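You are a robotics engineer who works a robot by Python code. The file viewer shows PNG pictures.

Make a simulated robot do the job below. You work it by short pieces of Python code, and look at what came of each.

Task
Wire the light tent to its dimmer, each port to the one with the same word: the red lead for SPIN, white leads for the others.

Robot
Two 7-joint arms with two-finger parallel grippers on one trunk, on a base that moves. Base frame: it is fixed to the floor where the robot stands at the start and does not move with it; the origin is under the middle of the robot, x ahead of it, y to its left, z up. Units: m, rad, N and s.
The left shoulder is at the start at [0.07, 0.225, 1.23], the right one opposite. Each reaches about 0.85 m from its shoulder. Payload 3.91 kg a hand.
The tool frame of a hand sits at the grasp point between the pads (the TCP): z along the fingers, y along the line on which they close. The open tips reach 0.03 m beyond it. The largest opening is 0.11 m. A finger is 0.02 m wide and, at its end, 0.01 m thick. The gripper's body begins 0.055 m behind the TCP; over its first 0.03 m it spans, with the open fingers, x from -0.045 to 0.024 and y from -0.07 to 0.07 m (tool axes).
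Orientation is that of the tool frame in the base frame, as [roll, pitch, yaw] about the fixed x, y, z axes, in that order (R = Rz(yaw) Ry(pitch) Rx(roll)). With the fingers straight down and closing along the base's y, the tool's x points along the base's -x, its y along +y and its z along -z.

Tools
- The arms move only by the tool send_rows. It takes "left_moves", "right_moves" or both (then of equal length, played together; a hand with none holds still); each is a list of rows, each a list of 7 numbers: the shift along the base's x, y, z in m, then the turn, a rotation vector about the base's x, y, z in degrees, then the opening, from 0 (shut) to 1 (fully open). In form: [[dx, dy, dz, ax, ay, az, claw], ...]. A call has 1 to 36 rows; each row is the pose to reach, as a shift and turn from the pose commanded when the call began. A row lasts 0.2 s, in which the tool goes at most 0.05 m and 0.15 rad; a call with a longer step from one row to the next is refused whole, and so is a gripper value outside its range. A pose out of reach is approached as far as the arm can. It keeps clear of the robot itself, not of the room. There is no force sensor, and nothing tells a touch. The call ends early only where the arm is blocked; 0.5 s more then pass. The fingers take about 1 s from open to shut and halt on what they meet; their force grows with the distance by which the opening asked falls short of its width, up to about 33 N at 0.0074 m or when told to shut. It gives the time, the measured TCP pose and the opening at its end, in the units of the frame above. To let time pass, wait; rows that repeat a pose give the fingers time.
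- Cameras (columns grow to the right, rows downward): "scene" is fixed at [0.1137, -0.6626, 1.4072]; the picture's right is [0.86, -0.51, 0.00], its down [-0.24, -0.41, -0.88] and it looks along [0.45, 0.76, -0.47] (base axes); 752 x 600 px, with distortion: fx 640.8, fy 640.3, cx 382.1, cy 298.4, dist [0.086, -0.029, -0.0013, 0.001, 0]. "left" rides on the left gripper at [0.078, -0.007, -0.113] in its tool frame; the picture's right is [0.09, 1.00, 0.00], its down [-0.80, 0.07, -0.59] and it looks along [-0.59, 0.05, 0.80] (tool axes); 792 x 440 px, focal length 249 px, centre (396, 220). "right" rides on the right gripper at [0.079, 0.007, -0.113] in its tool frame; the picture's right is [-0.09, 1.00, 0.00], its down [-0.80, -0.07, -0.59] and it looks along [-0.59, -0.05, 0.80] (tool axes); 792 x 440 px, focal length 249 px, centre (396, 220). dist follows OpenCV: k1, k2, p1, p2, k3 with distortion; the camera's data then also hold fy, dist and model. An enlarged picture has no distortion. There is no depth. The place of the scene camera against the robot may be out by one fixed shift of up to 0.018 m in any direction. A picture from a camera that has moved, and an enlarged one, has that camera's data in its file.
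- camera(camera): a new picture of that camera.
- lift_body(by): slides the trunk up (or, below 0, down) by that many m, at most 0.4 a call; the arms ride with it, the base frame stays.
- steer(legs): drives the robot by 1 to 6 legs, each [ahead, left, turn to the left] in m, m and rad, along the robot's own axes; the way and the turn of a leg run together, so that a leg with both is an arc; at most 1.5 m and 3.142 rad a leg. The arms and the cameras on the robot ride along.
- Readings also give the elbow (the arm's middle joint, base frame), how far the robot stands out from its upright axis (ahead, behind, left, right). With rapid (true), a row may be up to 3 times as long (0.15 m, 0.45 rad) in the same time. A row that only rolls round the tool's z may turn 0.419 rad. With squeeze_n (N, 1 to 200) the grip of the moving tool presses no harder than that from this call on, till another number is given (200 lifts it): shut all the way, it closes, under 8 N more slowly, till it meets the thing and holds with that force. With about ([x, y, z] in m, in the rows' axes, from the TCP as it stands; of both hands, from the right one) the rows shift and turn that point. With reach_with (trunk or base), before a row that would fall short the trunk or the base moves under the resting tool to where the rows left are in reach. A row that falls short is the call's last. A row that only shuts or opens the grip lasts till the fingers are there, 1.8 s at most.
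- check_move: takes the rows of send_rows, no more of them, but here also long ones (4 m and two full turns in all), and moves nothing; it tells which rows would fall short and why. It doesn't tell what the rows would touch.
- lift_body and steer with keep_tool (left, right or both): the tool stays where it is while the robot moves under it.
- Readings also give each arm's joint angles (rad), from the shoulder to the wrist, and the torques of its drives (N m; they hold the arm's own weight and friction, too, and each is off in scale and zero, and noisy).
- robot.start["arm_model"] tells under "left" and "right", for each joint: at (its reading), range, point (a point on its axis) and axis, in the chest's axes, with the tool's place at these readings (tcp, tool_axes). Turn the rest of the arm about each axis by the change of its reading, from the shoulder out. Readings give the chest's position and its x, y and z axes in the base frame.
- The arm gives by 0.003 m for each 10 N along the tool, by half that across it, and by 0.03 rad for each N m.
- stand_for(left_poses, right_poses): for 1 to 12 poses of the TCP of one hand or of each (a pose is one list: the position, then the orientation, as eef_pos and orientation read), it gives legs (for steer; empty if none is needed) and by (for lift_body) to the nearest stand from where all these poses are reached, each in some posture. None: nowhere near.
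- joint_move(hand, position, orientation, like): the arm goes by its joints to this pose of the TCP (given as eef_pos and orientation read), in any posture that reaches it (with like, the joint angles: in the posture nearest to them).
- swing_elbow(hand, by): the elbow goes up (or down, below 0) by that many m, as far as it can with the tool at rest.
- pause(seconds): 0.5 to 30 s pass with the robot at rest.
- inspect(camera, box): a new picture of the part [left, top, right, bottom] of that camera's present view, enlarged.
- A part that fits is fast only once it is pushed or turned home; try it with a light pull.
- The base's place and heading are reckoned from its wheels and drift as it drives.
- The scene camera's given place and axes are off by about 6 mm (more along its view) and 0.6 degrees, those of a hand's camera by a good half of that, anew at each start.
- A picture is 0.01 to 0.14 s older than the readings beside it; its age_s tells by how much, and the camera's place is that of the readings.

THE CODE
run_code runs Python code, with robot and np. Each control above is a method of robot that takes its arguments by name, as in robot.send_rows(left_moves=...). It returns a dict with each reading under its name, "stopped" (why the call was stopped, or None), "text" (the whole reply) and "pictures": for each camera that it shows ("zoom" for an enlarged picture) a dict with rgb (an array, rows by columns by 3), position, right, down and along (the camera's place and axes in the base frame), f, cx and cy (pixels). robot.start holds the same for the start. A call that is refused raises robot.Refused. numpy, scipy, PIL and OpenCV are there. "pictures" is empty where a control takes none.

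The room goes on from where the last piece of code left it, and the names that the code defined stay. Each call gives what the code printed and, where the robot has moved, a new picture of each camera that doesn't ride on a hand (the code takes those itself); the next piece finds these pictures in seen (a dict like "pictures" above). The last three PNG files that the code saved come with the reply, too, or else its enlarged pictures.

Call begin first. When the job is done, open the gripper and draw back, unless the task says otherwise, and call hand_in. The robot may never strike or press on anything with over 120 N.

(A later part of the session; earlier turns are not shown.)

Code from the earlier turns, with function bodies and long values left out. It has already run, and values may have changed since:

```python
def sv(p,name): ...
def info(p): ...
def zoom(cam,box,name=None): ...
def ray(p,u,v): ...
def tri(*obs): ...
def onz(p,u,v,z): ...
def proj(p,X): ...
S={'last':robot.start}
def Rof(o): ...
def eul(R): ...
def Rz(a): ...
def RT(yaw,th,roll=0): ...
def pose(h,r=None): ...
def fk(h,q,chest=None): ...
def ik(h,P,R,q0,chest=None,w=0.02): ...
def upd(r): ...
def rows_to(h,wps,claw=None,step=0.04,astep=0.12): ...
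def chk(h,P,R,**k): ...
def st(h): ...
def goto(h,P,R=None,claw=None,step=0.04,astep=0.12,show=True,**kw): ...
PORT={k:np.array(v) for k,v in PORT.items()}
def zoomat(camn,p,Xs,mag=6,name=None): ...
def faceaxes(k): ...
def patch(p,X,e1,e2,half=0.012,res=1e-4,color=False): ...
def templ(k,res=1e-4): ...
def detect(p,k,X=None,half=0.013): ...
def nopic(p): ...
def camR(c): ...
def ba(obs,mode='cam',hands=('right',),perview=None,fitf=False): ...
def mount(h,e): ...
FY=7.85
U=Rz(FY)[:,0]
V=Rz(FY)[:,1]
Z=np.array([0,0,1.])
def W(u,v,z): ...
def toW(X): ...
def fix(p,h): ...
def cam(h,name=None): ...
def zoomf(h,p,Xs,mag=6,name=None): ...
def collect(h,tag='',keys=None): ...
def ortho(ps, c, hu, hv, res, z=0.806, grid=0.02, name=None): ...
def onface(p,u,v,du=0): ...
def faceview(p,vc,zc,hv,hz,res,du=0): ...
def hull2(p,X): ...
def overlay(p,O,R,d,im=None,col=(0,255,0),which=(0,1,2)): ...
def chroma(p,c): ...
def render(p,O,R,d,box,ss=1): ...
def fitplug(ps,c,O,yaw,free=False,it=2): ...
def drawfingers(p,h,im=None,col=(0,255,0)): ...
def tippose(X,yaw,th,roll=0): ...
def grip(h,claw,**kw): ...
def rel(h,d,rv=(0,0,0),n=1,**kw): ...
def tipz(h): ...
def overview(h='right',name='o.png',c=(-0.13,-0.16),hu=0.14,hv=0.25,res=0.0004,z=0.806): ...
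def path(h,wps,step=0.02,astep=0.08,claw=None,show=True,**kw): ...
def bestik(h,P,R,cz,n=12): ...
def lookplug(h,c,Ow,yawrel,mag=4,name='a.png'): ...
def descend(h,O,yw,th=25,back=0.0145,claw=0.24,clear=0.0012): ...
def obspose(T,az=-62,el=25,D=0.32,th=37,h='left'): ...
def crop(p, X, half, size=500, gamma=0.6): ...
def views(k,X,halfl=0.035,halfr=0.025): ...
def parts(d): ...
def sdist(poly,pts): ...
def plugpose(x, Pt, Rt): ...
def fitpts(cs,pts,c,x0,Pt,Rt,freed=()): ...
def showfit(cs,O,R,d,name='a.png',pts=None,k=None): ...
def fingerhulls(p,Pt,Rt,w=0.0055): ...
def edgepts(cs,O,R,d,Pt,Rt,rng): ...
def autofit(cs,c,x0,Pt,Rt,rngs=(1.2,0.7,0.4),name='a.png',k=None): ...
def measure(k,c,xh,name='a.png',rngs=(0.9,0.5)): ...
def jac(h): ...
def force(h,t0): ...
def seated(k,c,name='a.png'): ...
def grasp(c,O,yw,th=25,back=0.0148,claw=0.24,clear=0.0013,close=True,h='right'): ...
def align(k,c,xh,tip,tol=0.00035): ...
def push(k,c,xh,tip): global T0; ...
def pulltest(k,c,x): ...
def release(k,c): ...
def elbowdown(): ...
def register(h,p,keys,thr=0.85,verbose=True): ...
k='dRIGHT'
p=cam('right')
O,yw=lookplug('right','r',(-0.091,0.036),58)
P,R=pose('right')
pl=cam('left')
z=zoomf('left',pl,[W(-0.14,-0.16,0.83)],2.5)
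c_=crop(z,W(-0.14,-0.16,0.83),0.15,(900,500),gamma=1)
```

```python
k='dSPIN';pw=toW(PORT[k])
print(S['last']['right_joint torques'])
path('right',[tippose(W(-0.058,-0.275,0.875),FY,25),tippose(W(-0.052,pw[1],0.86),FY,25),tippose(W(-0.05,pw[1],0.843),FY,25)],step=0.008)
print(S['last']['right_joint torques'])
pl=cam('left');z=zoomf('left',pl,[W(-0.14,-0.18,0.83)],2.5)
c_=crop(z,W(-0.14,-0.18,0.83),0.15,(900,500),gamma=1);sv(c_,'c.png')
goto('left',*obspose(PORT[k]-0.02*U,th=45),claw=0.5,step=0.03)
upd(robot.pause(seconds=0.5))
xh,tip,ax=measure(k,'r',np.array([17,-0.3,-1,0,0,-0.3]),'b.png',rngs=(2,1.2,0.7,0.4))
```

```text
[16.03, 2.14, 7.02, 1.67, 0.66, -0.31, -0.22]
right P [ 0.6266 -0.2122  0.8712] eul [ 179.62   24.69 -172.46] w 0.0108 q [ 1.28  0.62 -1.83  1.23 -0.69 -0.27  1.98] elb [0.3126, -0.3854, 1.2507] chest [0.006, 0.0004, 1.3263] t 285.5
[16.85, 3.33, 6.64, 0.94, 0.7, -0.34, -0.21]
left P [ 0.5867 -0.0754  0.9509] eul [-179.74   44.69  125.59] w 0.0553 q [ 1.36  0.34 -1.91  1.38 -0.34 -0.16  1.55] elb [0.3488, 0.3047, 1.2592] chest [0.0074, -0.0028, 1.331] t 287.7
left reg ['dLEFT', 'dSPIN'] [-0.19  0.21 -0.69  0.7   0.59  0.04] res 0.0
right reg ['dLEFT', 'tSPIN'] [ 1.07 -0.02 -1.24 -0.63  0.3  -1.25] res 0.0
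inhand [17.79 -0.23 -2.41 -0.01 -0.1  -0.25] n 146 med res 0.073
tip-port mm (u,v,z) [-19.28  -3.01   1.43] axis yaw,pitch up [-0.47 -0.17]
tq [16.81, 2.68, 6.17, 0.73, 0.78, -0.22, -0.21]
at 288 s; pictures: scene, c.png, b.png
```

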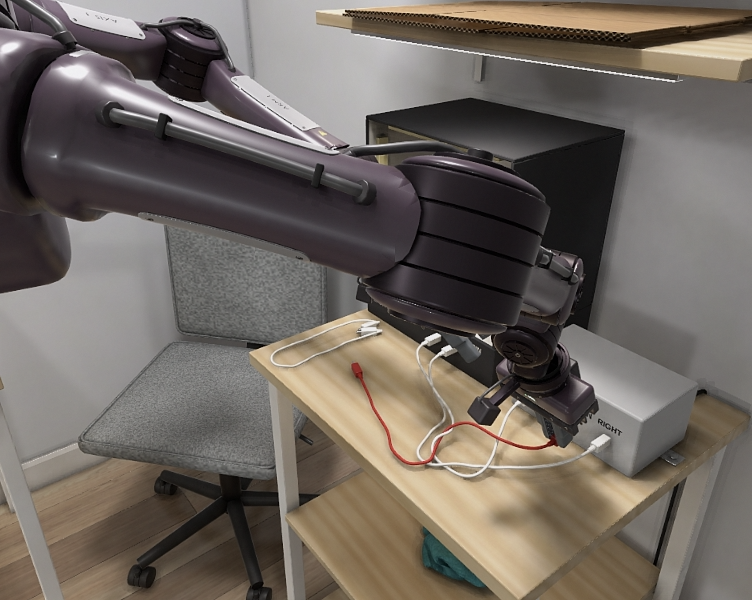

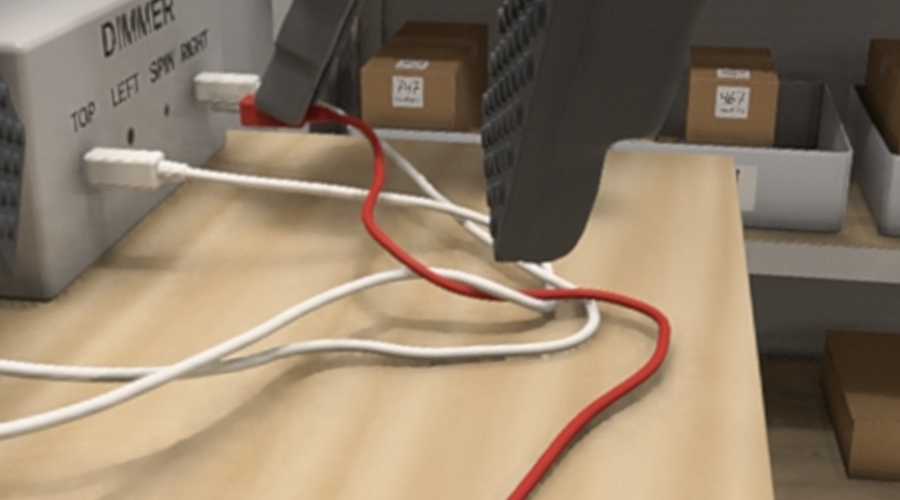

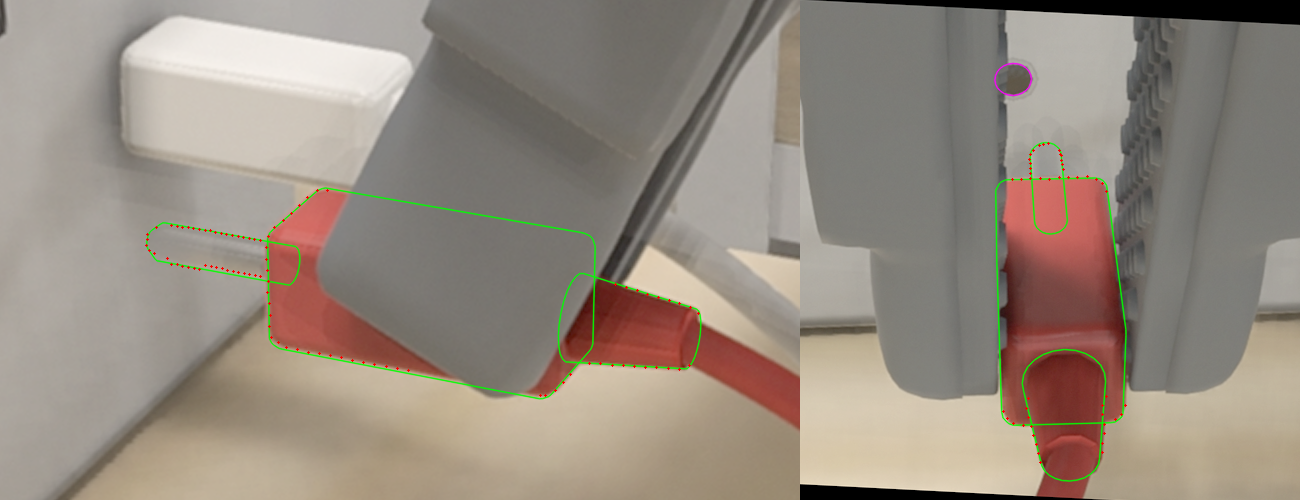

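```python
xh,tip,ok=align(k,'r',xh,tip)
print('aligned',ok)
if ok: x2,ok=push(k,'r',xh,tip)
print(ok)
if ok: x2=pulltest(k,'r',x2)
```

```text
left reg ['dLEFT', 'dSPIN'] [ 0.6   0.42 -1.    1.67  0.43  1.23] res 0.01
right reg ['dLEFT', 'dSPIN', 'tSPIN'] [-0.39 -0.92 -0.18  0.76  0.42 -0.51] res 0.02
inhand [17.67 -0.21 -2.33 -0.04 -0.38 -0.22] n 149 med res 0.083
tip-port mm (u,v,z) [-3.62  0.35 -0.14] axis yaw,pitch up [-0.45 -0.01]
tq [17.18, 2.28, 6.1, 0.6, 0.74, -0.29, -0.21]
left reg ['dLEFT', 'dSPIN'] [ 0.59  0.57 -0.97  1.63  0.41  1.19] res 0.01
right reg ['dLEFT', 'tSPIN'] [-0.37  0.27  0.7   1.08 -0.16  0.26] res 0.0
inhand [17.51 -0.23 -2.25 -0.1  -0.37 -0.21] n 149 med res 0.086
tip-port mm (u,v,z) [-2.72  0.95  0.02] axis yaw,pitch up [-0.39  0.02]
tq [16.87, 2.61, 6.31, 0.32, 0.76, -0.19, -0.24]
left reg ['dLEFT', 'dSPIN'] [ 0.63  0.49 -0.93  1.93  0.41  1.  ] res 0.01
right reg ['dLEFT', 'tSPIN'] [-1.22 -0.9  -0.63 -0.35  0.82  0.34] res 0.0
inhand [17.65 -0.24 -2.34  0.05 -0.36 -0.27] n 147 med res 0.107
tip-port mm (u,v,z) [-1.58  0.28  0.76] axis yaw,pitch up [-0.48  0.  ]
tq [16.95, 2.48, 6.1, 0.65, 0.79, -0.25, -0.21]
left reg ['dLEFT', 'dSPIN'] [ 0.54  0.67 -0.9   1.72  0.4   0.94] res 0.01
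right reg ['dLEFT', 'tSPIN'] [-0.53 -0.36  0.45  0.44 -0.01  0.27] res 0.0
inhand [17.36 -0.22 -2.14 -0.12 -0.36 -0.25] n 147 med res 0.101
tip-port mm (u,v,z) [-1.8  -0.45 -0.41] axis yaw,pitch up [-0.42  0.06]
tq [17.17, 2.56, 6.06, 0.44, 0.69, -0.21, -0.25]
left reg ['dLEFT', 'dSPIN'] [ 0.57  0.62 -0.93  1.7   0.4   1.04] res 0.01
right reg ['dLEFT', 'dSPIN', 'tSPIN'] [-0.52 -0.34  0.41  0.8   0.06  0.43] res 0.03
inhand [17.31 -0.21 -2.04  0.   -0.37 -0.27] n 148 med res 0.087
tip-port mm (u,v,z) [-2.19  0.07 -0.66] axis yaw,pitch up [-0.42  0.07]
tq [17.13, 2.2, 6.07, 0.48, 0.78, -0.24, -0.23]
aligned False
False
at 295 s; pictures: scene, b.png
```

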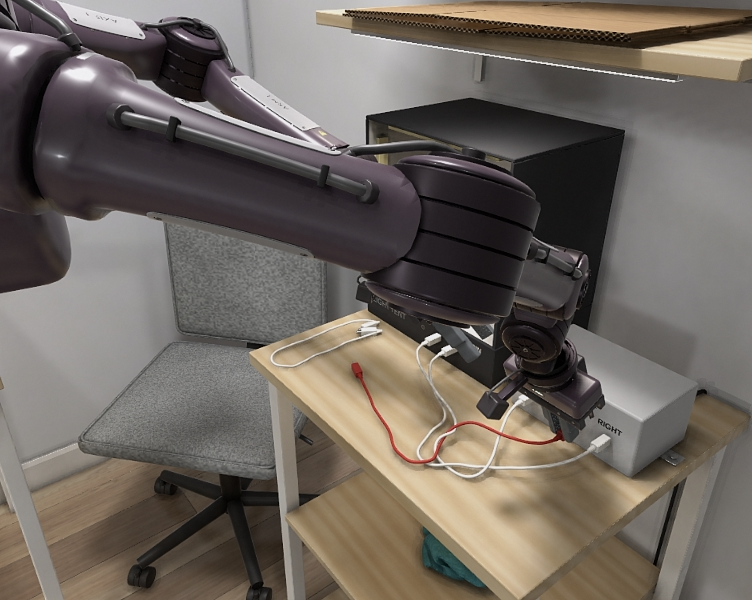

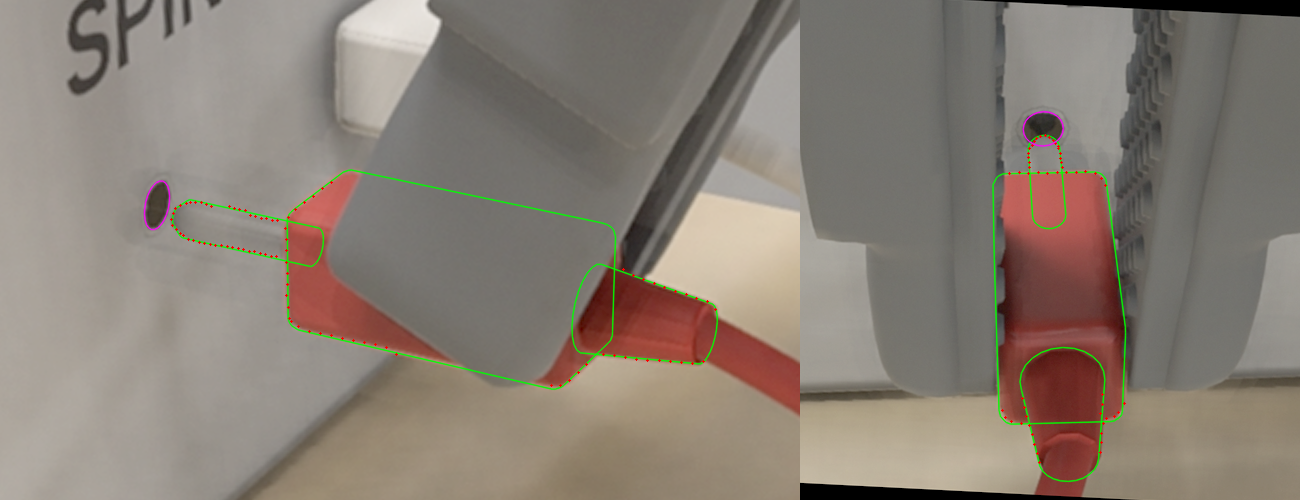

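```python
for i in range(4):
    e=toW(tip)-toW(PORT[k])
    if np.hypot(e[1],e[2])<0.00045 and e[0]>-0.0015: break
    rel('right',(-0.0006-e[0])*U-0.6*(e[1]*V+e[2]*Z),n=2);upd(robot.pause(seconds=0.5))
    xh,tip,ax=measure(k,'r',xh,'b.png')
e=toW(tip)-toW(PORT[k]);ok=np.hypot(e[1],e[2])<0.0006
if ok: x2,ok=push(k,'r',xh,tip)
print(ok)
if ok: x2=pulltest(k,'r',x2)
```

```text
left reg ['dLEFT'] [ 0.31  0.91 -0.83  1.09  0.4   0.86] res 0.0
right reg ['dLEFT', 'tSPIN'] [ 0.87 -1.04 -0.02 -0.41 -0.31 -1.12] res 0.0
inhand [17.71 -0.23 -2.3   0.03 -0.3  -0.32] n 148 med res 0.105
tip-port mm (u,v,z) [-0.1   0.15 -0.13] axis yaw,pitch up [-0.56  0.  ]
tq [17.05, 2.51, 5.93, 0.37, 0.78, -0.22, -0.22]
left reg ['dLEFT'] [ 0.33  0.95 -0.86  1.12  0.4   0.91] res 0.0
right reg ['dLEFT', 'tSPIN'] [-0.72 -0.75 -0.65  0.23  0.75 -0.32] res 0.0
inhand [17.38 -0.24 -2.    0.07 -0.52 -0.25] n 126 med res 0.092
tip-port mm (u,v,z) [3.06 0.09 0.36] axis yaw,pitch up [-0.39 -0.05]
tq [19.38, 1.78, 7.22, -0.52, 1.37, -0.4, -0.25]
  depth 3.06 F [ 1.6 -0.1  2.4]
left reg ['dLEFT'] [ 0.37  0.98 -0.83  1.12  0.37  0.96] res 0.0
right reg ['dLEFT', 'tSPIN'] [ 0.29 -1.3  -0.89 -0.64  0.36 -1.05] res 0.0
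inhand [17.65  0.07 -2.   -0.02 -0.83  0.22] n 106 med res 0.064
tip-port mm (u,v,z) [6.86 0.42 0.63] axis yaw,pitch up [0.06 0.39]
tq [19.18, 2.6, 7.12, -0.3, 1.36, -0.61, -0.23]
  depth 6.86 F [ 1.7 -0.7  2.3]
left reg ['dLEFT'] [-0.16  0.19 -0.5   0.48  0.44  0.01] res 0.0
right reg ['dLEFT', 'tSPIN'] [ 0.64  0.03 -0.57 -0.75 -0.02 -0.43] res 0.0
inhand [17.03  0.09 -1.51  0.08 -1.14  0.24] n 96 med res 0.092
tip-port mm (u,v,z) [8.75 0.63 0.58] axis yaw,pitch up [0.26 0.32]
tq [20.15, 1.55, 7.81, -0.37, 2.39, -0.63, -0.22]
  depth 8.75 F [6.3 0.4 0.1]
left reg ['dLEFT'] [-0.19  0.15 -0.47  0.44  0.44 -0.03] res 0.0
right reg ['dLEFT', 'tSPIN'] [-0.18 -0.54 -0.62 -0.2   0.43 -0.39] res 0.0
inhand [17.73 -0.36 -2.09 -0.38 -0.62 -0.55] n 88 med res 0.08
tip-port mm (u,v,z) [12.86 -0.17  0.24] axis yaw,pitch up [-0.58 -0.12]
tq [20.73, 2.02, 7.82, -0.98, 2.37, -0.79, -0.23]
  depth 12.86 F [ 6.3 -0.5  0.9]
left reg ['dLEFT'] [-0.17  0.11 -0.39  0.36  0.38 -0.05] res 0.0
right reg ['dLEFT', 'tSPIN'] [ 1.03 -0.27 -0.95 -1.56 -0.06 -0.58] res 0.0
inhand [17.87 -0.72 -2.22 -0.13 -0.42 -1.17] n 82 med res 0.046
tip-port mm (u,v,z) [14.2  -0.68 -0.04] axis yaw,pitch up [-1.09 -0.58]
tq [22.13, 2.21, 8.17, -1.89, 3.06, -1.1, -0.23]
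  depth 14.2 F [ 9.6 -1.1  0.2]
left reg ['dLEFT'] [-0.01  0.37 -0.56  0.62  0.4   0.26] res 0.0
right reg ['dLEFT', 'tSPIN'] [ 0.6  -0.36 -0.69 -0.83  0.06 -0.62] res 0.0
inhand [18.23 -0.73 -2.48 -0.1  -0.4  -1.15] n 84 med res 0.037
tip-port mm (u,v,z) [14.16 -0.79 -0.04] axis yaw,pitch up [-1.21 -0.72]
tq [23.18, 1.0, 8.89, -1.88, 3.96, -1.06, -0.23]
  depth 14.16 F [13.3  0.1 -1.1]
left reg ['dLEFT'] [-0.03  0.52 -0.82  0.88  0.58  0.35] res 0.0
right reg ['dLEFT', 'tSPIN'] [ 0.64 -0.4  -0.76 -1.08  0.05 -0.55] res 0.0
inhand [18.02 -0.53 -2.27 -0.16 -0.5  -0.83] n 85 med res 0.047
tip-port mm (u,v,z) [14.   -0.5   0.08] axis yaw,pitch up [-0.81 -0.79]
tq [24.8, 1.25, 9.55, -3.21, 4.61, -1.54, -0.23]
  depth 14.0 F [16.4 -1.2 -1. ]
True
left reg ['dLEFT'] [-0.36 -0.16 -0.24  0.1   0.37 -0.39] res 0.0
right reg ['dLEFT', 'tSPIN'] [-0.45 -0.22 -0.4  -0.07  0.41  0.09] res 0.0
inhand [18.12 -0.58 -2.34 -0.18 -0.65 -0.89] n 86 med res 0.053
tip-port mm (u,v,z) [14.03 -0.59  0.25] axis yaw,pitch up [-1.12  0.6 ]
tq [16.36, 2.83, 5.14, 1.1, 0.04, -0.08, -0.23]
  pull F [-3.8 -0.1  1.6]
at 311 s; pictures: scene, a.png, b.png
```

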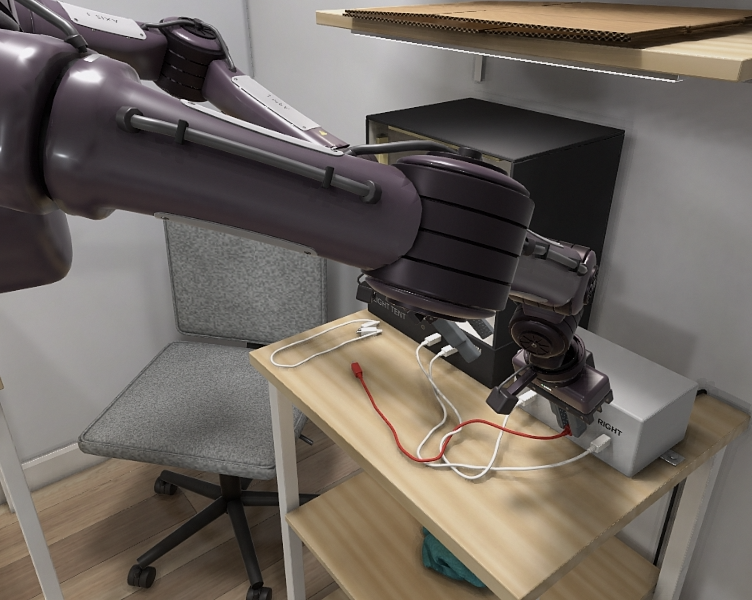

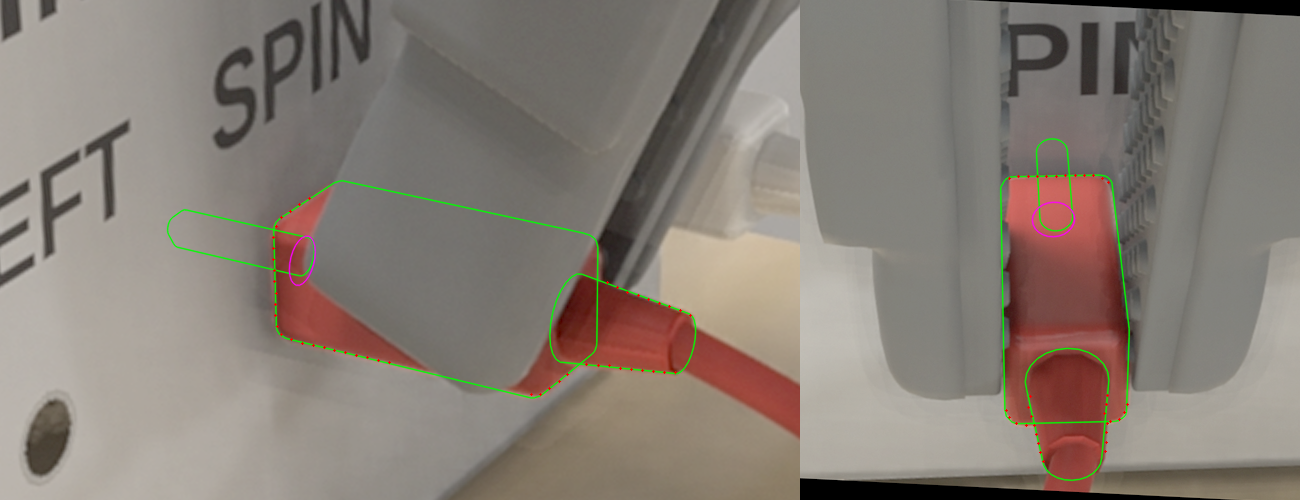

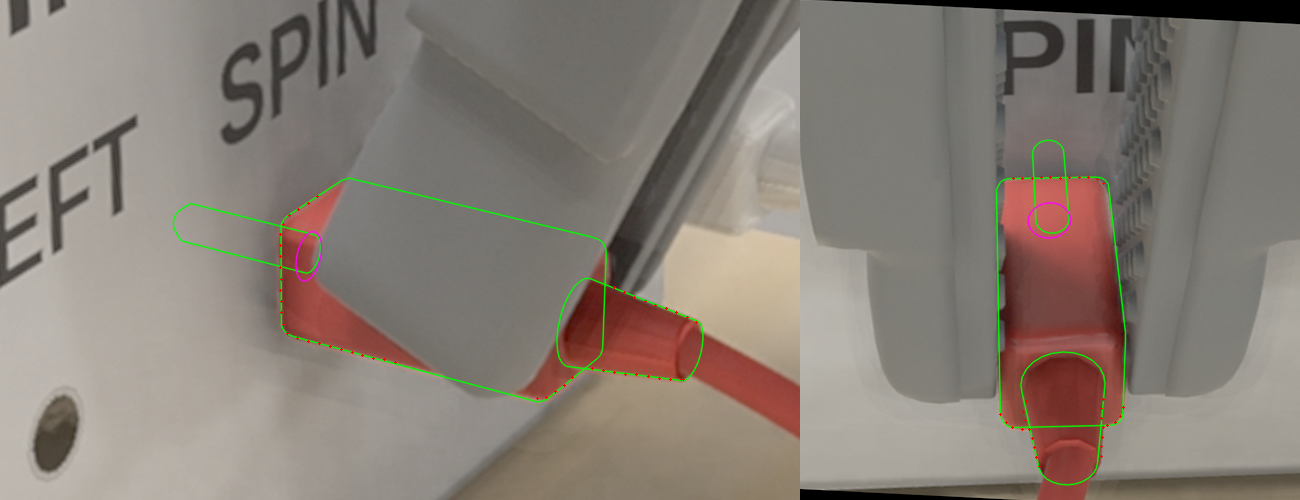

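```python
release(k,'r')
goto('left',*obspose(PORT['tRIGHT']-0.03*U+0.02*Z,th=45),show=False)
goto('left',*tippose(W(-0.17,0.26,0.97),FY-55,30),show=False)
goto('right',W(-0.17,-0.15,0.96),RT(FY+15,5),claw=1.0)
_=overview(c=(-0.13,-0.12),hu=0.15)
goto('right',*tippose(W(-0.145,0.015,0.865),FY+65,24),claw=0.25,step=0.03);upd(robot.pause(seconds=0.5))
O,yw=lookplug('right','r',(-0.128,0.042),65)
```

```text
right P [ 0.6599 -0.2056  0.8698] eul [ 179.56   24.75 -172.57] w 0.0219 q [ 1.26  0.51 -1.8   1.04 -0.69 -0.21  1.93] elb [0.3271, -0.3588, 1.2443] chest [0.0063, -0.0008, 1.3306] t 313.7
left reg ['dLEFT'] [ 0.32  0.53 -0.3   0.51  0.05  0.62] res 0.0
right P [ 0.5012 -0.0826  0.9587] eul [-179.98    4.98 -157.22] w 0.1099 q [ 1.45  0.46 -1.75  1.55 -1.27 -0.16  2.26] elb [0.3457, -0.3379, 1.291] chest [0.0043, 0.0018, 1.3264] t 323.1
right P [0.4988 0.0733 0.893 ] eul [-179.74   23.89 -107.09] w 0.0273 q [ 1.34  0.22 -1.9   1.36 -0.74 -0.09  1.4 ] elb [0.3601, -0.2709, 1.2543] chest [0.0049, 0.0026, 1.3265] t 325.7
plug [-0.1327  0.0427  0.8069] yawrel 69.5 err 0.176
at 326 s; pictures: scene, r.png, o.png, a.png
```

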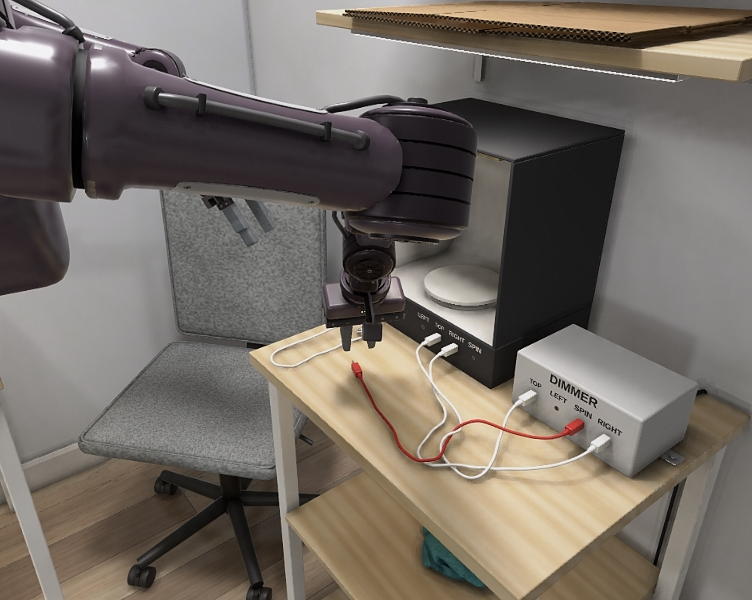

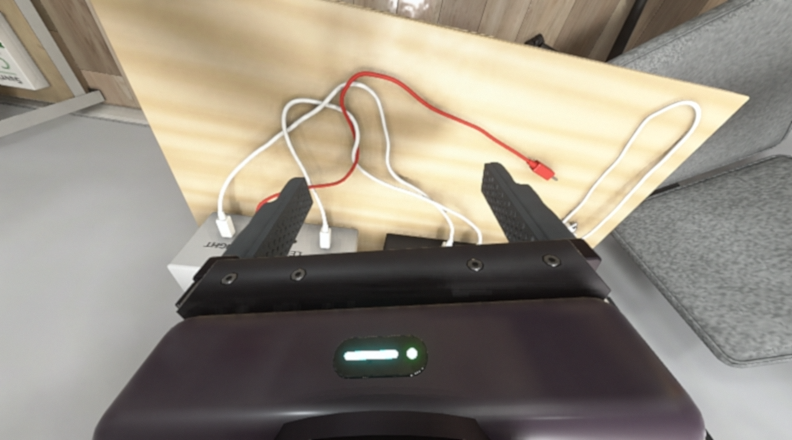

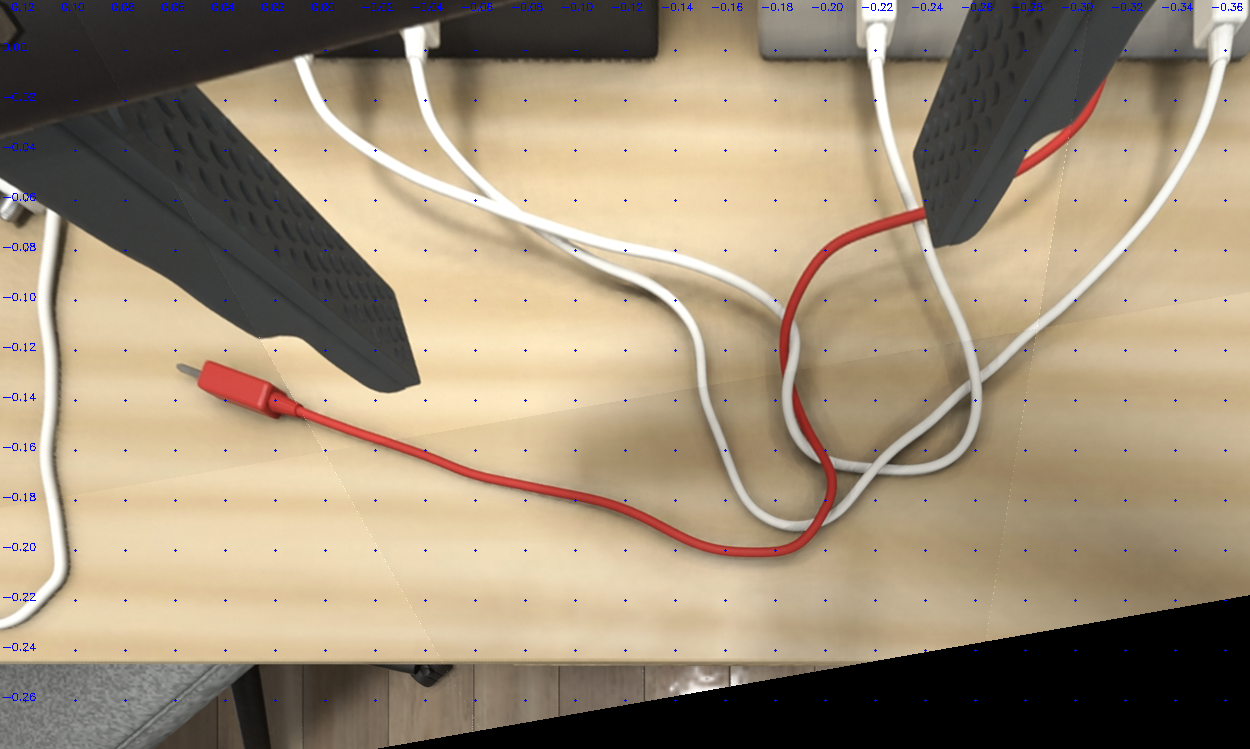

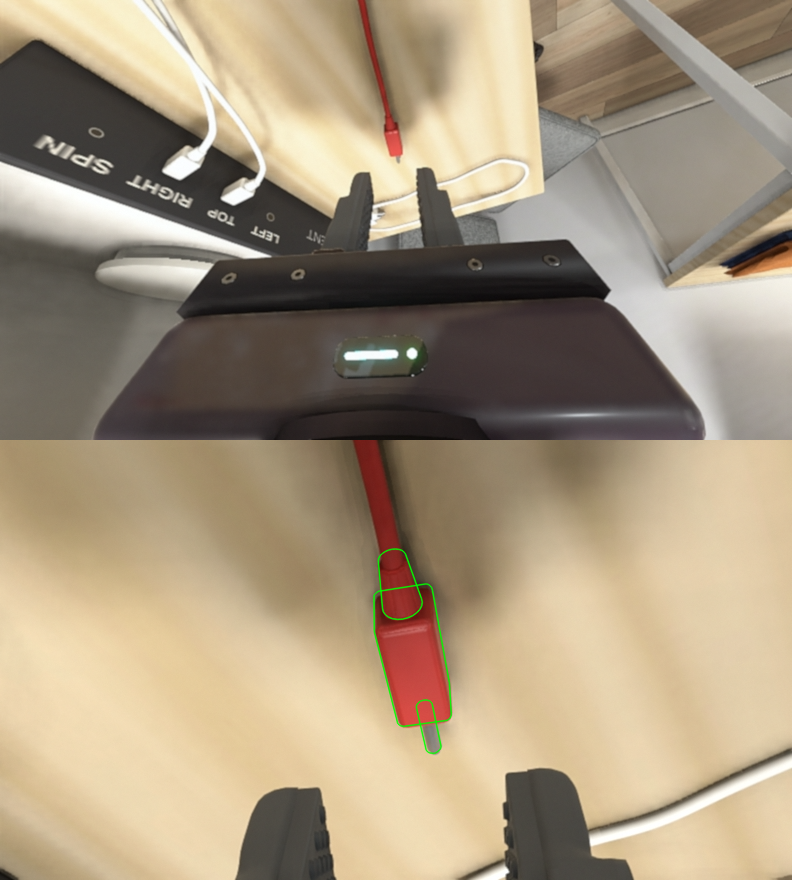

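```python
grasp('r',O,yw,th=26,back=0.0135,clear=0.0006)
k='tSPIN';pw=toW(PORT[k])
P,R=pose('right')
path('right',[(P+[0,0,0.025],R),tippose(W(-0.10,-0.02,0.875),FY+40,26),tippose(W(-0.06,-0.085,0.88),FY+5,26),tippose(W(-0.052,pw[1],0.86),FY,26),tippose(W(-0.05,pw[1],0.844),FY,26)],step=0.012)
goto('left',*obspose(PORT[k]-0.02*U,th=45),claw=0.5,step=0.03)
upd(robot.pause(seconds=0.5))
xh,tip,ax=measure(k,'r',np.array([17,-0.3,-1,0,1,-0.3]),'b.png',rngs=(2,1.2,0.7,0.4))
pl=cam('left','l.png')
```

```text
refit [-0.1329  0.0423  0.8069] 69.5 0.18
tipz 0.8016
right P [0.5062 0.0875 0.8331] eul [-179.74   25.9  -102.79] w 0.0108 q [ 1.23  0.11 -1.97  1.12 -0.6   0.01  1.25] elb [0.3495, -0.2383, 1.2175] chest [0.004, 0.0025, 1.3255] t 330.4
right P [ 0.5983 -0.0137  0.8707] eul [ 179.97   26.13 -172.12] w 0.0107 q [ 1.18  0.22 -1.7   1.13 -0.82 -0.54  2.16] elb [0.3447, -0.2726, 1.2139] chest [0.0041, 0.0029, 1.3281] t 335.2
left P [0.5583 0.1227 0.9505] eul [179.51  44.86 125.36] w 0.0553 q [ 1.42  0.89 -2.    1.69 -0.26  0.    1.34] elb [0.2717, 0.4435, 1.2907] chest [0.0061, 0.0029, 1.3279] t 338.0
left reg ['tLEFT', 'tSPIN'] [ 0.63 -0.41 -0.08  1.67 -0.03 -0.46] res 0.01
right reg ['dLEFT', 'tLEFT'] [ 0.85 -0.73 -0.4   0.58  0.1  -1.24] res 0.0
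inhand [16.56 -0.11 -0.3   0.29  0.86 -0.11] n 134 med res 0.088
tip-port mm (u,v,z) [-19.38  -1.78   3.83] axis yaw,pitch up [-0.08  0.27]
tq [16.4, -0.2, 6.32, 2.09, 0.71, -0.26, -0.19]
at 339 s; pictures: scene, a.png, b.png, l.png
```

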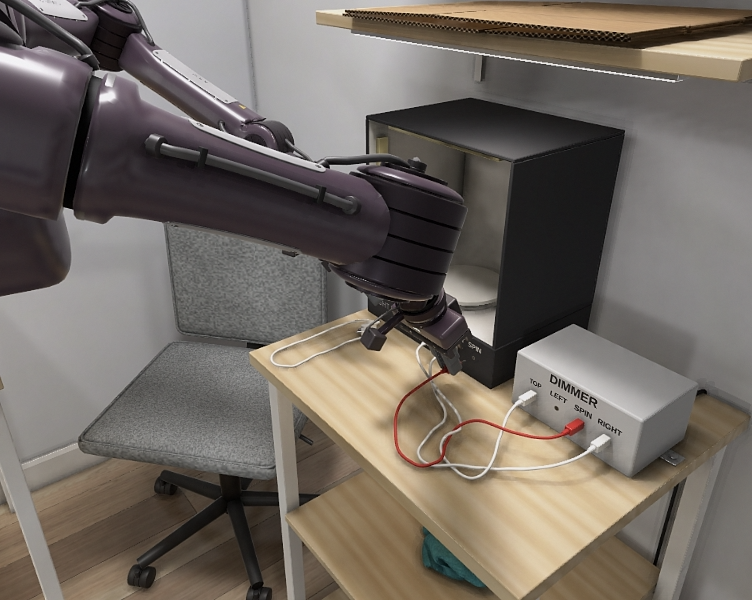

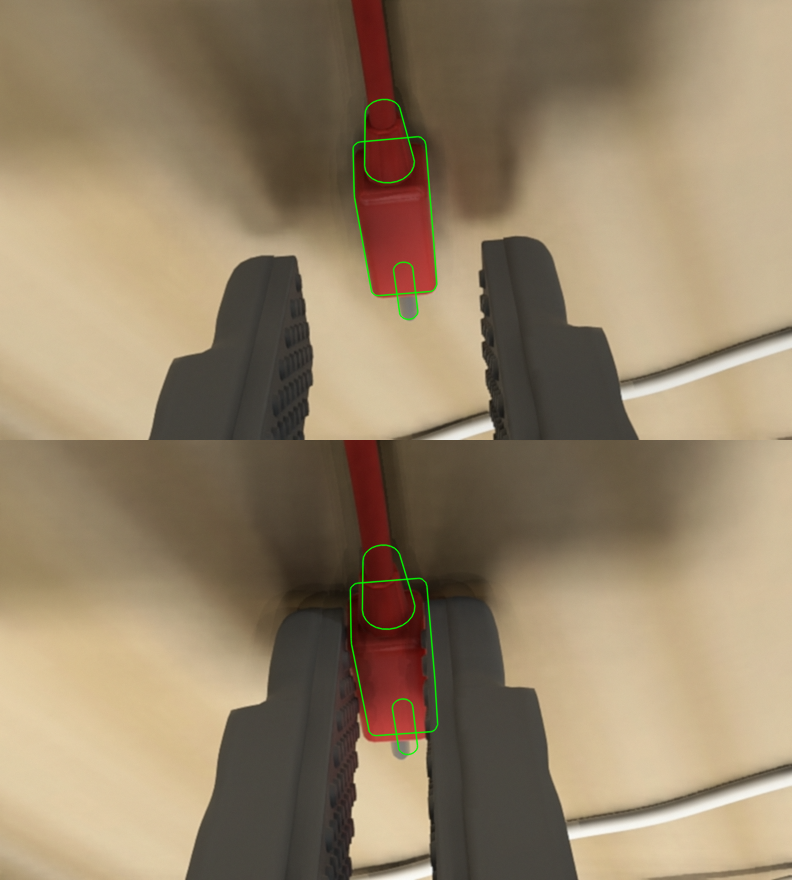

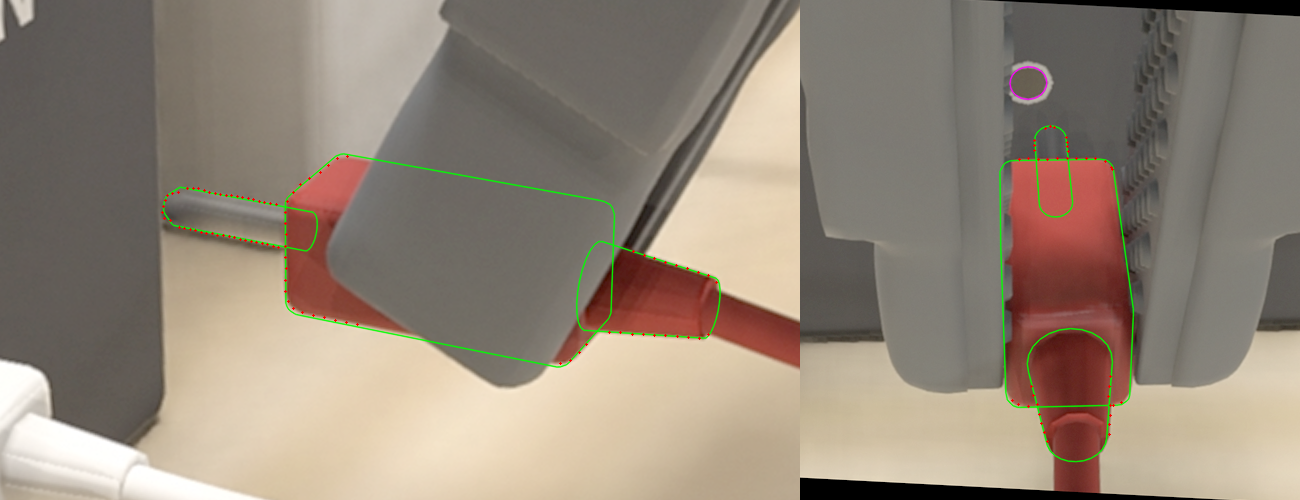

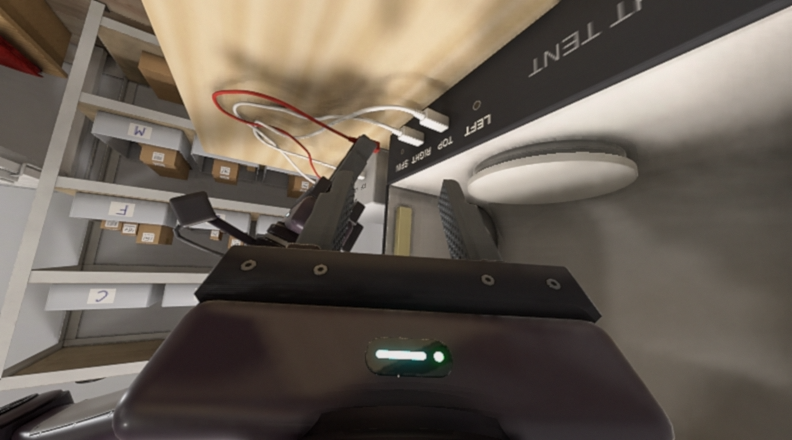

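```python
def align(k,c,xh,tip):
    d=PORT[k]-0.0035*U-tip
    rel('right',d,n=max(2,int(np.linalg.norm(d)/0.005)+1));upd(robot.pause(seconds=0.5))
    xh,tip,ax=measure(k,c,xh,'b.png')
    for i in range(7):
        e=toW(tip)-toW(PORT[k]);lat=np.hypot(e[1],e[2])
        if lat<0.00045 and e[0]>-0.0016: return xh,tip,True
        su=-0.0008 if lat<0.0011 else -0.002
        rel('right',(su-e[0])*U-0.65*(e[1]*V+e[2]*Z),n=2);upd(robot.pause(seconds=0.5))
        xh,tip,ax=measure(k,c,xh,'b.png')
    e=toW(tip)-toW(PORT[k])
    return xh,tip,np.hypot(e[1],e[2])<0.0006
xh,tip,ok=align(k,'r',xh,tip)
print('aligned',ok)
if ok: x2,ok=push(k,'r',xh,tip)
print(ok)
if ok:
    pl=cam('left');zoomf('left',pl,[W(-0.01,-0.15,0.92)],3,'c.png')
    x2=pulltest(k,'r',x2)
```

```text
left reg ['tLEFT', 'tSPIN'] [ 0.68 -0.49 -0.06  1.73 -0.06 -0.48] res 0.01
right reg ['dLEFT', 'tLEFT'] [-0.38 -0.92  0.21  0.32  0.09 -1.44] res 0.0
inhand [16.43 -0.13 -0.16  0.35  0.74 -0.11] n 133 med res 0.067
tip-port mm (u,v,z) [-3.72  0.22 -0.19] axis yaw,pitch up [-0.09  0.39]
tq [16.9, 0.07, 5.97, 2.19, 0.7, -0.27, -0.18]
left reg ['tLEFT'] [ 0.09  0.02  0.1  -0.04 -0.12  0.05] res 0.0
right reg ['dLEFT', 'tLEFT'] [ 0.6  -0.13 -0.28  0.83  0.08 -0.6 ] res 0.0
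inhand [16.38 -0.24  0.06 -0.15  0.86 -0.3 ] n 129 med res 0.06
tip-port mm (u,v,z) [-0.82 -0.27  0.22] axis yaw,pitch up [-0.23  0.27]
tq [16.93, 0.07, 5.98, 2.34, 0.74, -0.23, -0.23]
aligned True
left reg ['tLEFT'] [ 0.09  0.03  0.1  -0.03 -0.12  0.06] res 0.0
right reg ['dLEFT', 'tLEFT'] [-0.33 -0.64 -0.5  -1.02  0.33 -0.21] res 0.0
inhand [16.25 -0.23  0.15  0.1   0.86 -0.27] n 116 med res 0.073
tip-port mm (u,v,z) [ 2.9  -0.05  0.43] axis yaw,pitch up [-0.28  0.13]
tq [17.65, -0.3, 6.2, 1.5, 1.08, -0.32, -0.23]
  depth 2.9 F [ 2.1  0.2 -0.9]
left reg ['tLEFT'] [ 0.11  0.01  0.14 -0.06 -0.16  0.06] res 0.0
right reg ['dLEFT', 'tLEFT'] [ 0.16 -0.85  0.1  -1.21 -0.24 -0.35] res 0.0
inhand [16.35 -0.72  0.03  0.03  1.21 -0.83] n 85 med res 0.065
tip-port mm (u,v,z) [ 7.01 -0.56  0.21] axis yaw,pitch up [-0.89 -0.2 ]
tq [18.37, -0.64, 6.38, 1.8, 1.32, -0.32, -0.23]
  depth 7.01 F [ 2.5  0.7 -0.1]
left reg ['tLEFT'] [-0.17  0.35 -0.52  0.42  0.44  0.16] res 0.0
right reg ['dLEFT', 'tLEFT'] [-0.04 -0.76 -0.8   0.05  0.52 -0.96] res 0.0
inhand [16.79 -0.68 -0.27 -0.03  1.07 -0.67] n 85 med res 0.069
tip-port mm (u,v,z) [ 9.18 -0.64 -0.03] axis yaw,pitch up [-0.62 -0.32]
tq [20.04, -0.19, 6.79, 0.92, 2.11, -0.69, -0.23]
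  depth 9.18 F [ 6.6  0.6 -0.8]
left reg ['tLEFT'] [-0.2   0.32 -0.53  0.41  0.47  0.13] res 0.0
right reg ['dLEFT', 'tLEFT'] [ 0.35 -1.4   0.29 -0.63 -0.32 -1.22] res 0.0
inhand [16.72 -0.34 -0.26  0.12  1.03 -0.04] n 68 med res 0.054
tip-port mm (u,v,z) [12.69 -0.19  0.01] axis yaw,pitch up [ 0.05 -0.24]
tq [20.18, 0.19, 6.61, 1.01, 2.18, -0.67, -0.26]
  depth 12.69 F [ 6.9  0.6 -1.1]
left reg ['tLEFT'] [-0.13  0.33 -0.45  0.37  0.37  0.17] res 0.0
right reg ['dLEFT', 'tLEFT'] [ 0.62 -0.68 -0.03  0.56 -0.09 -1.26] res 0.0
inhand [16.64 -0.65 -0.26  0.12  1.31 -1.03] n 67 med res 0.045
tip-port mm (u,v,z) [14.13 -0.73 -0.09] axis yaw,pitch up [-0.88 -0.63]
tq [20.93, -0.21, 7.05, 0.63, 2.6, -0.7, -0.22]
  depth 14.13 F [ 8.7  1.1 -1.3]
left reg ['tLEFT'] [ 0.34  0.57 -0.03  0.31 -0.16  0.53] res 0.0
right reg ['dLEFT', 'tLEFT'] [ 0.66 -0.7   0.09 -0.6  -0.34 -0.48] res 0.0
inhand [16.41 -0.44 -0.03  0.08  0.45 -0.73] n 70 med res 0.04
tip-port mm (u,v,z) [13.91 -0.46  0.28] axis yaw,pitch up [-0.53 -0.05]
tq [22.36, 0.22, 7.32, -0.81, 3.71, -1.1, -0.3]
  depth 13.91 F [15.1  1.3 -4.2]
True
left reg ['tLEFT'] [ 0.1   0.62 -0.37  0.49  0.2   0.46] res 0.0
right reg ['dLEFT', 'tLEFT'] [ 0.78 -0.29  0.03 -0.08 -0.29 -0.29] res 0.0
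inhand [16.18 -0.77  0.09  0.08  0.89 -1.34] n 71 med res 0.06
tip-port mm (u,v,z) [13.79 -0.66  0.29] axis yaw,pitch up [-1.41  0.25]
tq [16.1, 0.0, 5.06, 2.41, 0.08, -0.09, -0.19]
  pull F [-2.6 -0.7 -0. ]
at 354 s; pictures: scene, a.png, c.png, b.png
```

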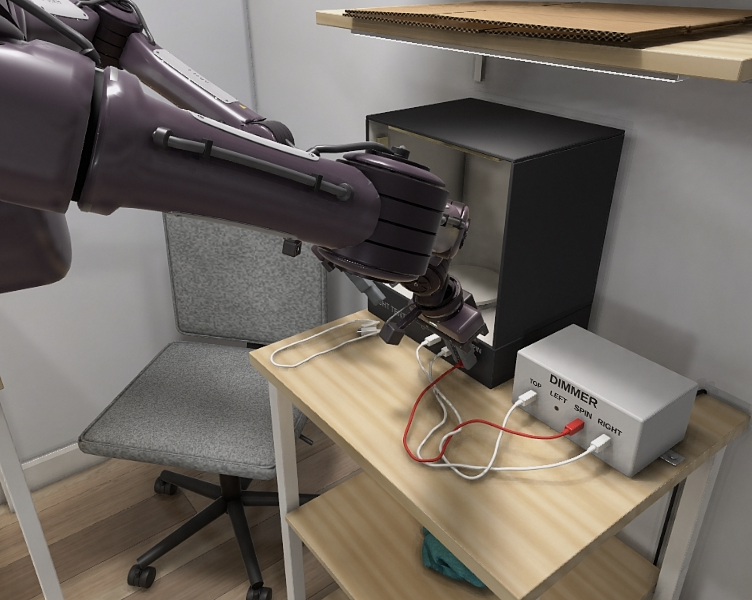

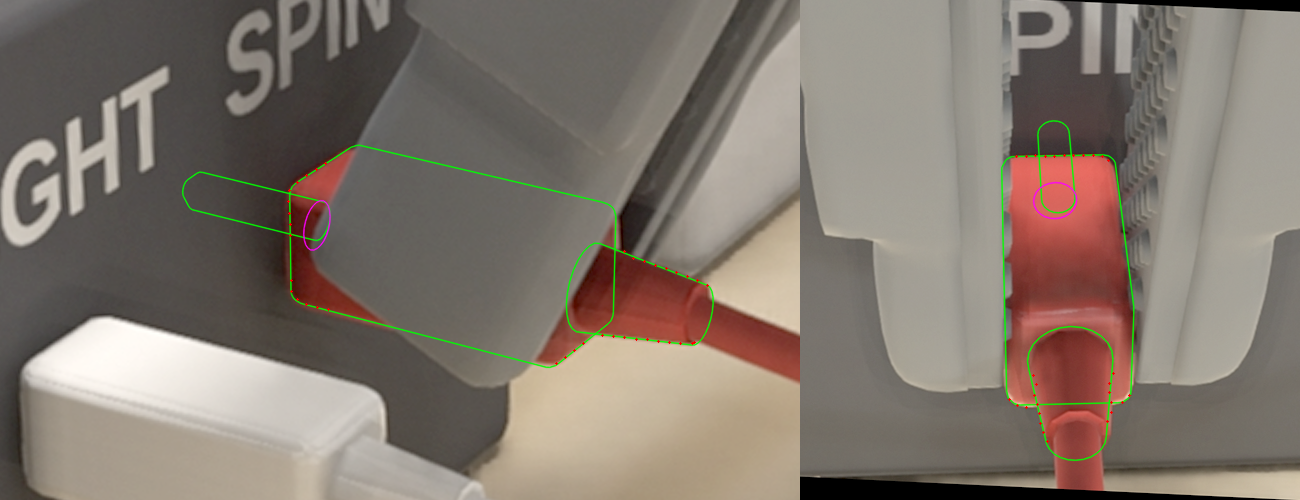

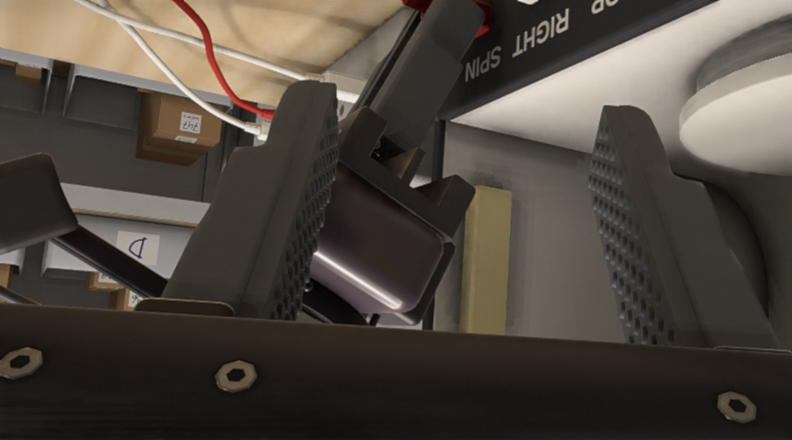

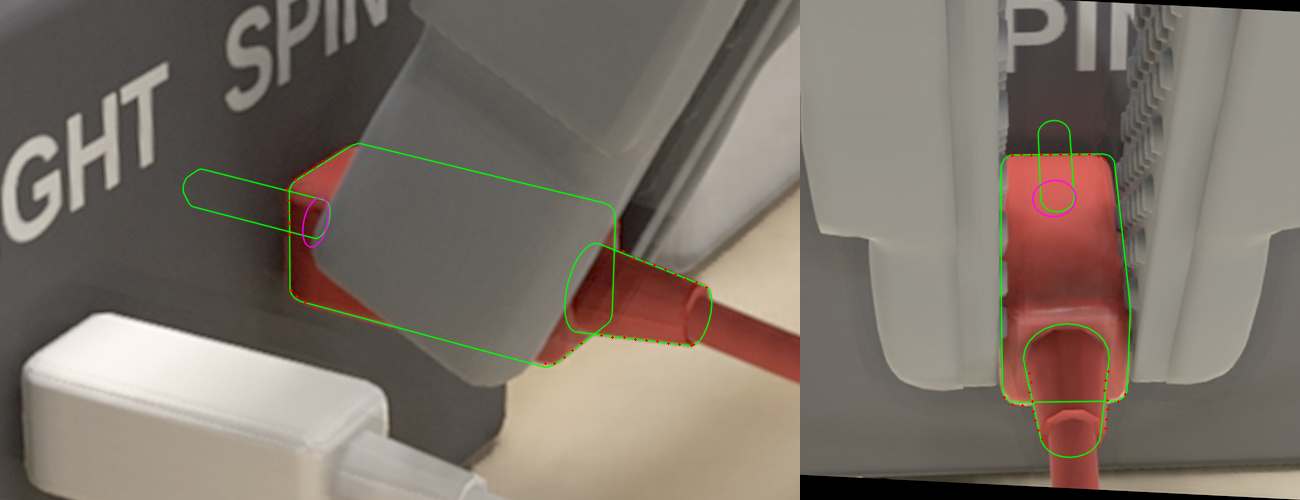

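```python
release(k,'r')
goto('right',*tippose(W(-0.15,-0.14,0.92),FY+55,35),claw=1.0,step=0.03)
goto('left',*tippose(W(-0.15,0.12,0.90),FY-20,12),claw=1.0,step=0.03)
upd(robot.pause(seconds=0.5))
_=overview('left',c=(-0.13,0.08),hu=0.14,hv=0.14,res=0.00035,z=0.803)
pr=cam('right');z=zoomf('right',pr,[W(-0.05,0.12,0.81)],6);sv(crop(z,W(-0.05,0.12,0.81),0.07,(900,500),gamma=1),'c.png')
```

```text
right P [ 0.6306 -0.0071  0.8662] eul [ 179.91   26.01 -172.29] w 0.0218 q [ 1.18  0.12 -1.7   0.92 -0.79 -0.46  2.09] elb [0.3471, -0.2407, 1.2135] chest [0.0054, 0.0014, 1.33] t 355.5
left reg ['tLEFT'] [ 0.22  0.12  0.17 -0.01 -0.24  0.18] res 0.0
right P [ 0.5119 -0.0849  0.9428] eul [-179.45   35.29 -116.94] w 0.1099 q [ 1.34  0.82 -1.83  1.75 -0.56 -0.08  1.27] elb [0.2817, -0.4342, 1.2763] chest [0.0061, 0.0005, 1.3297] t 360.6
left P [0.4774 0.1904 0.9279] eul [-179.97   12.26  168.16] w 0.1098 q [ 1.5   0.82 -1.94  1.82 -1.   -0.3   2.31] elb [0.2862, 0.4323, 1.3036] chest [0.0061, 0.0003, 1.3269] t 362.7
at 363 s; pictures: scene, l.png, o.png, c.png
```

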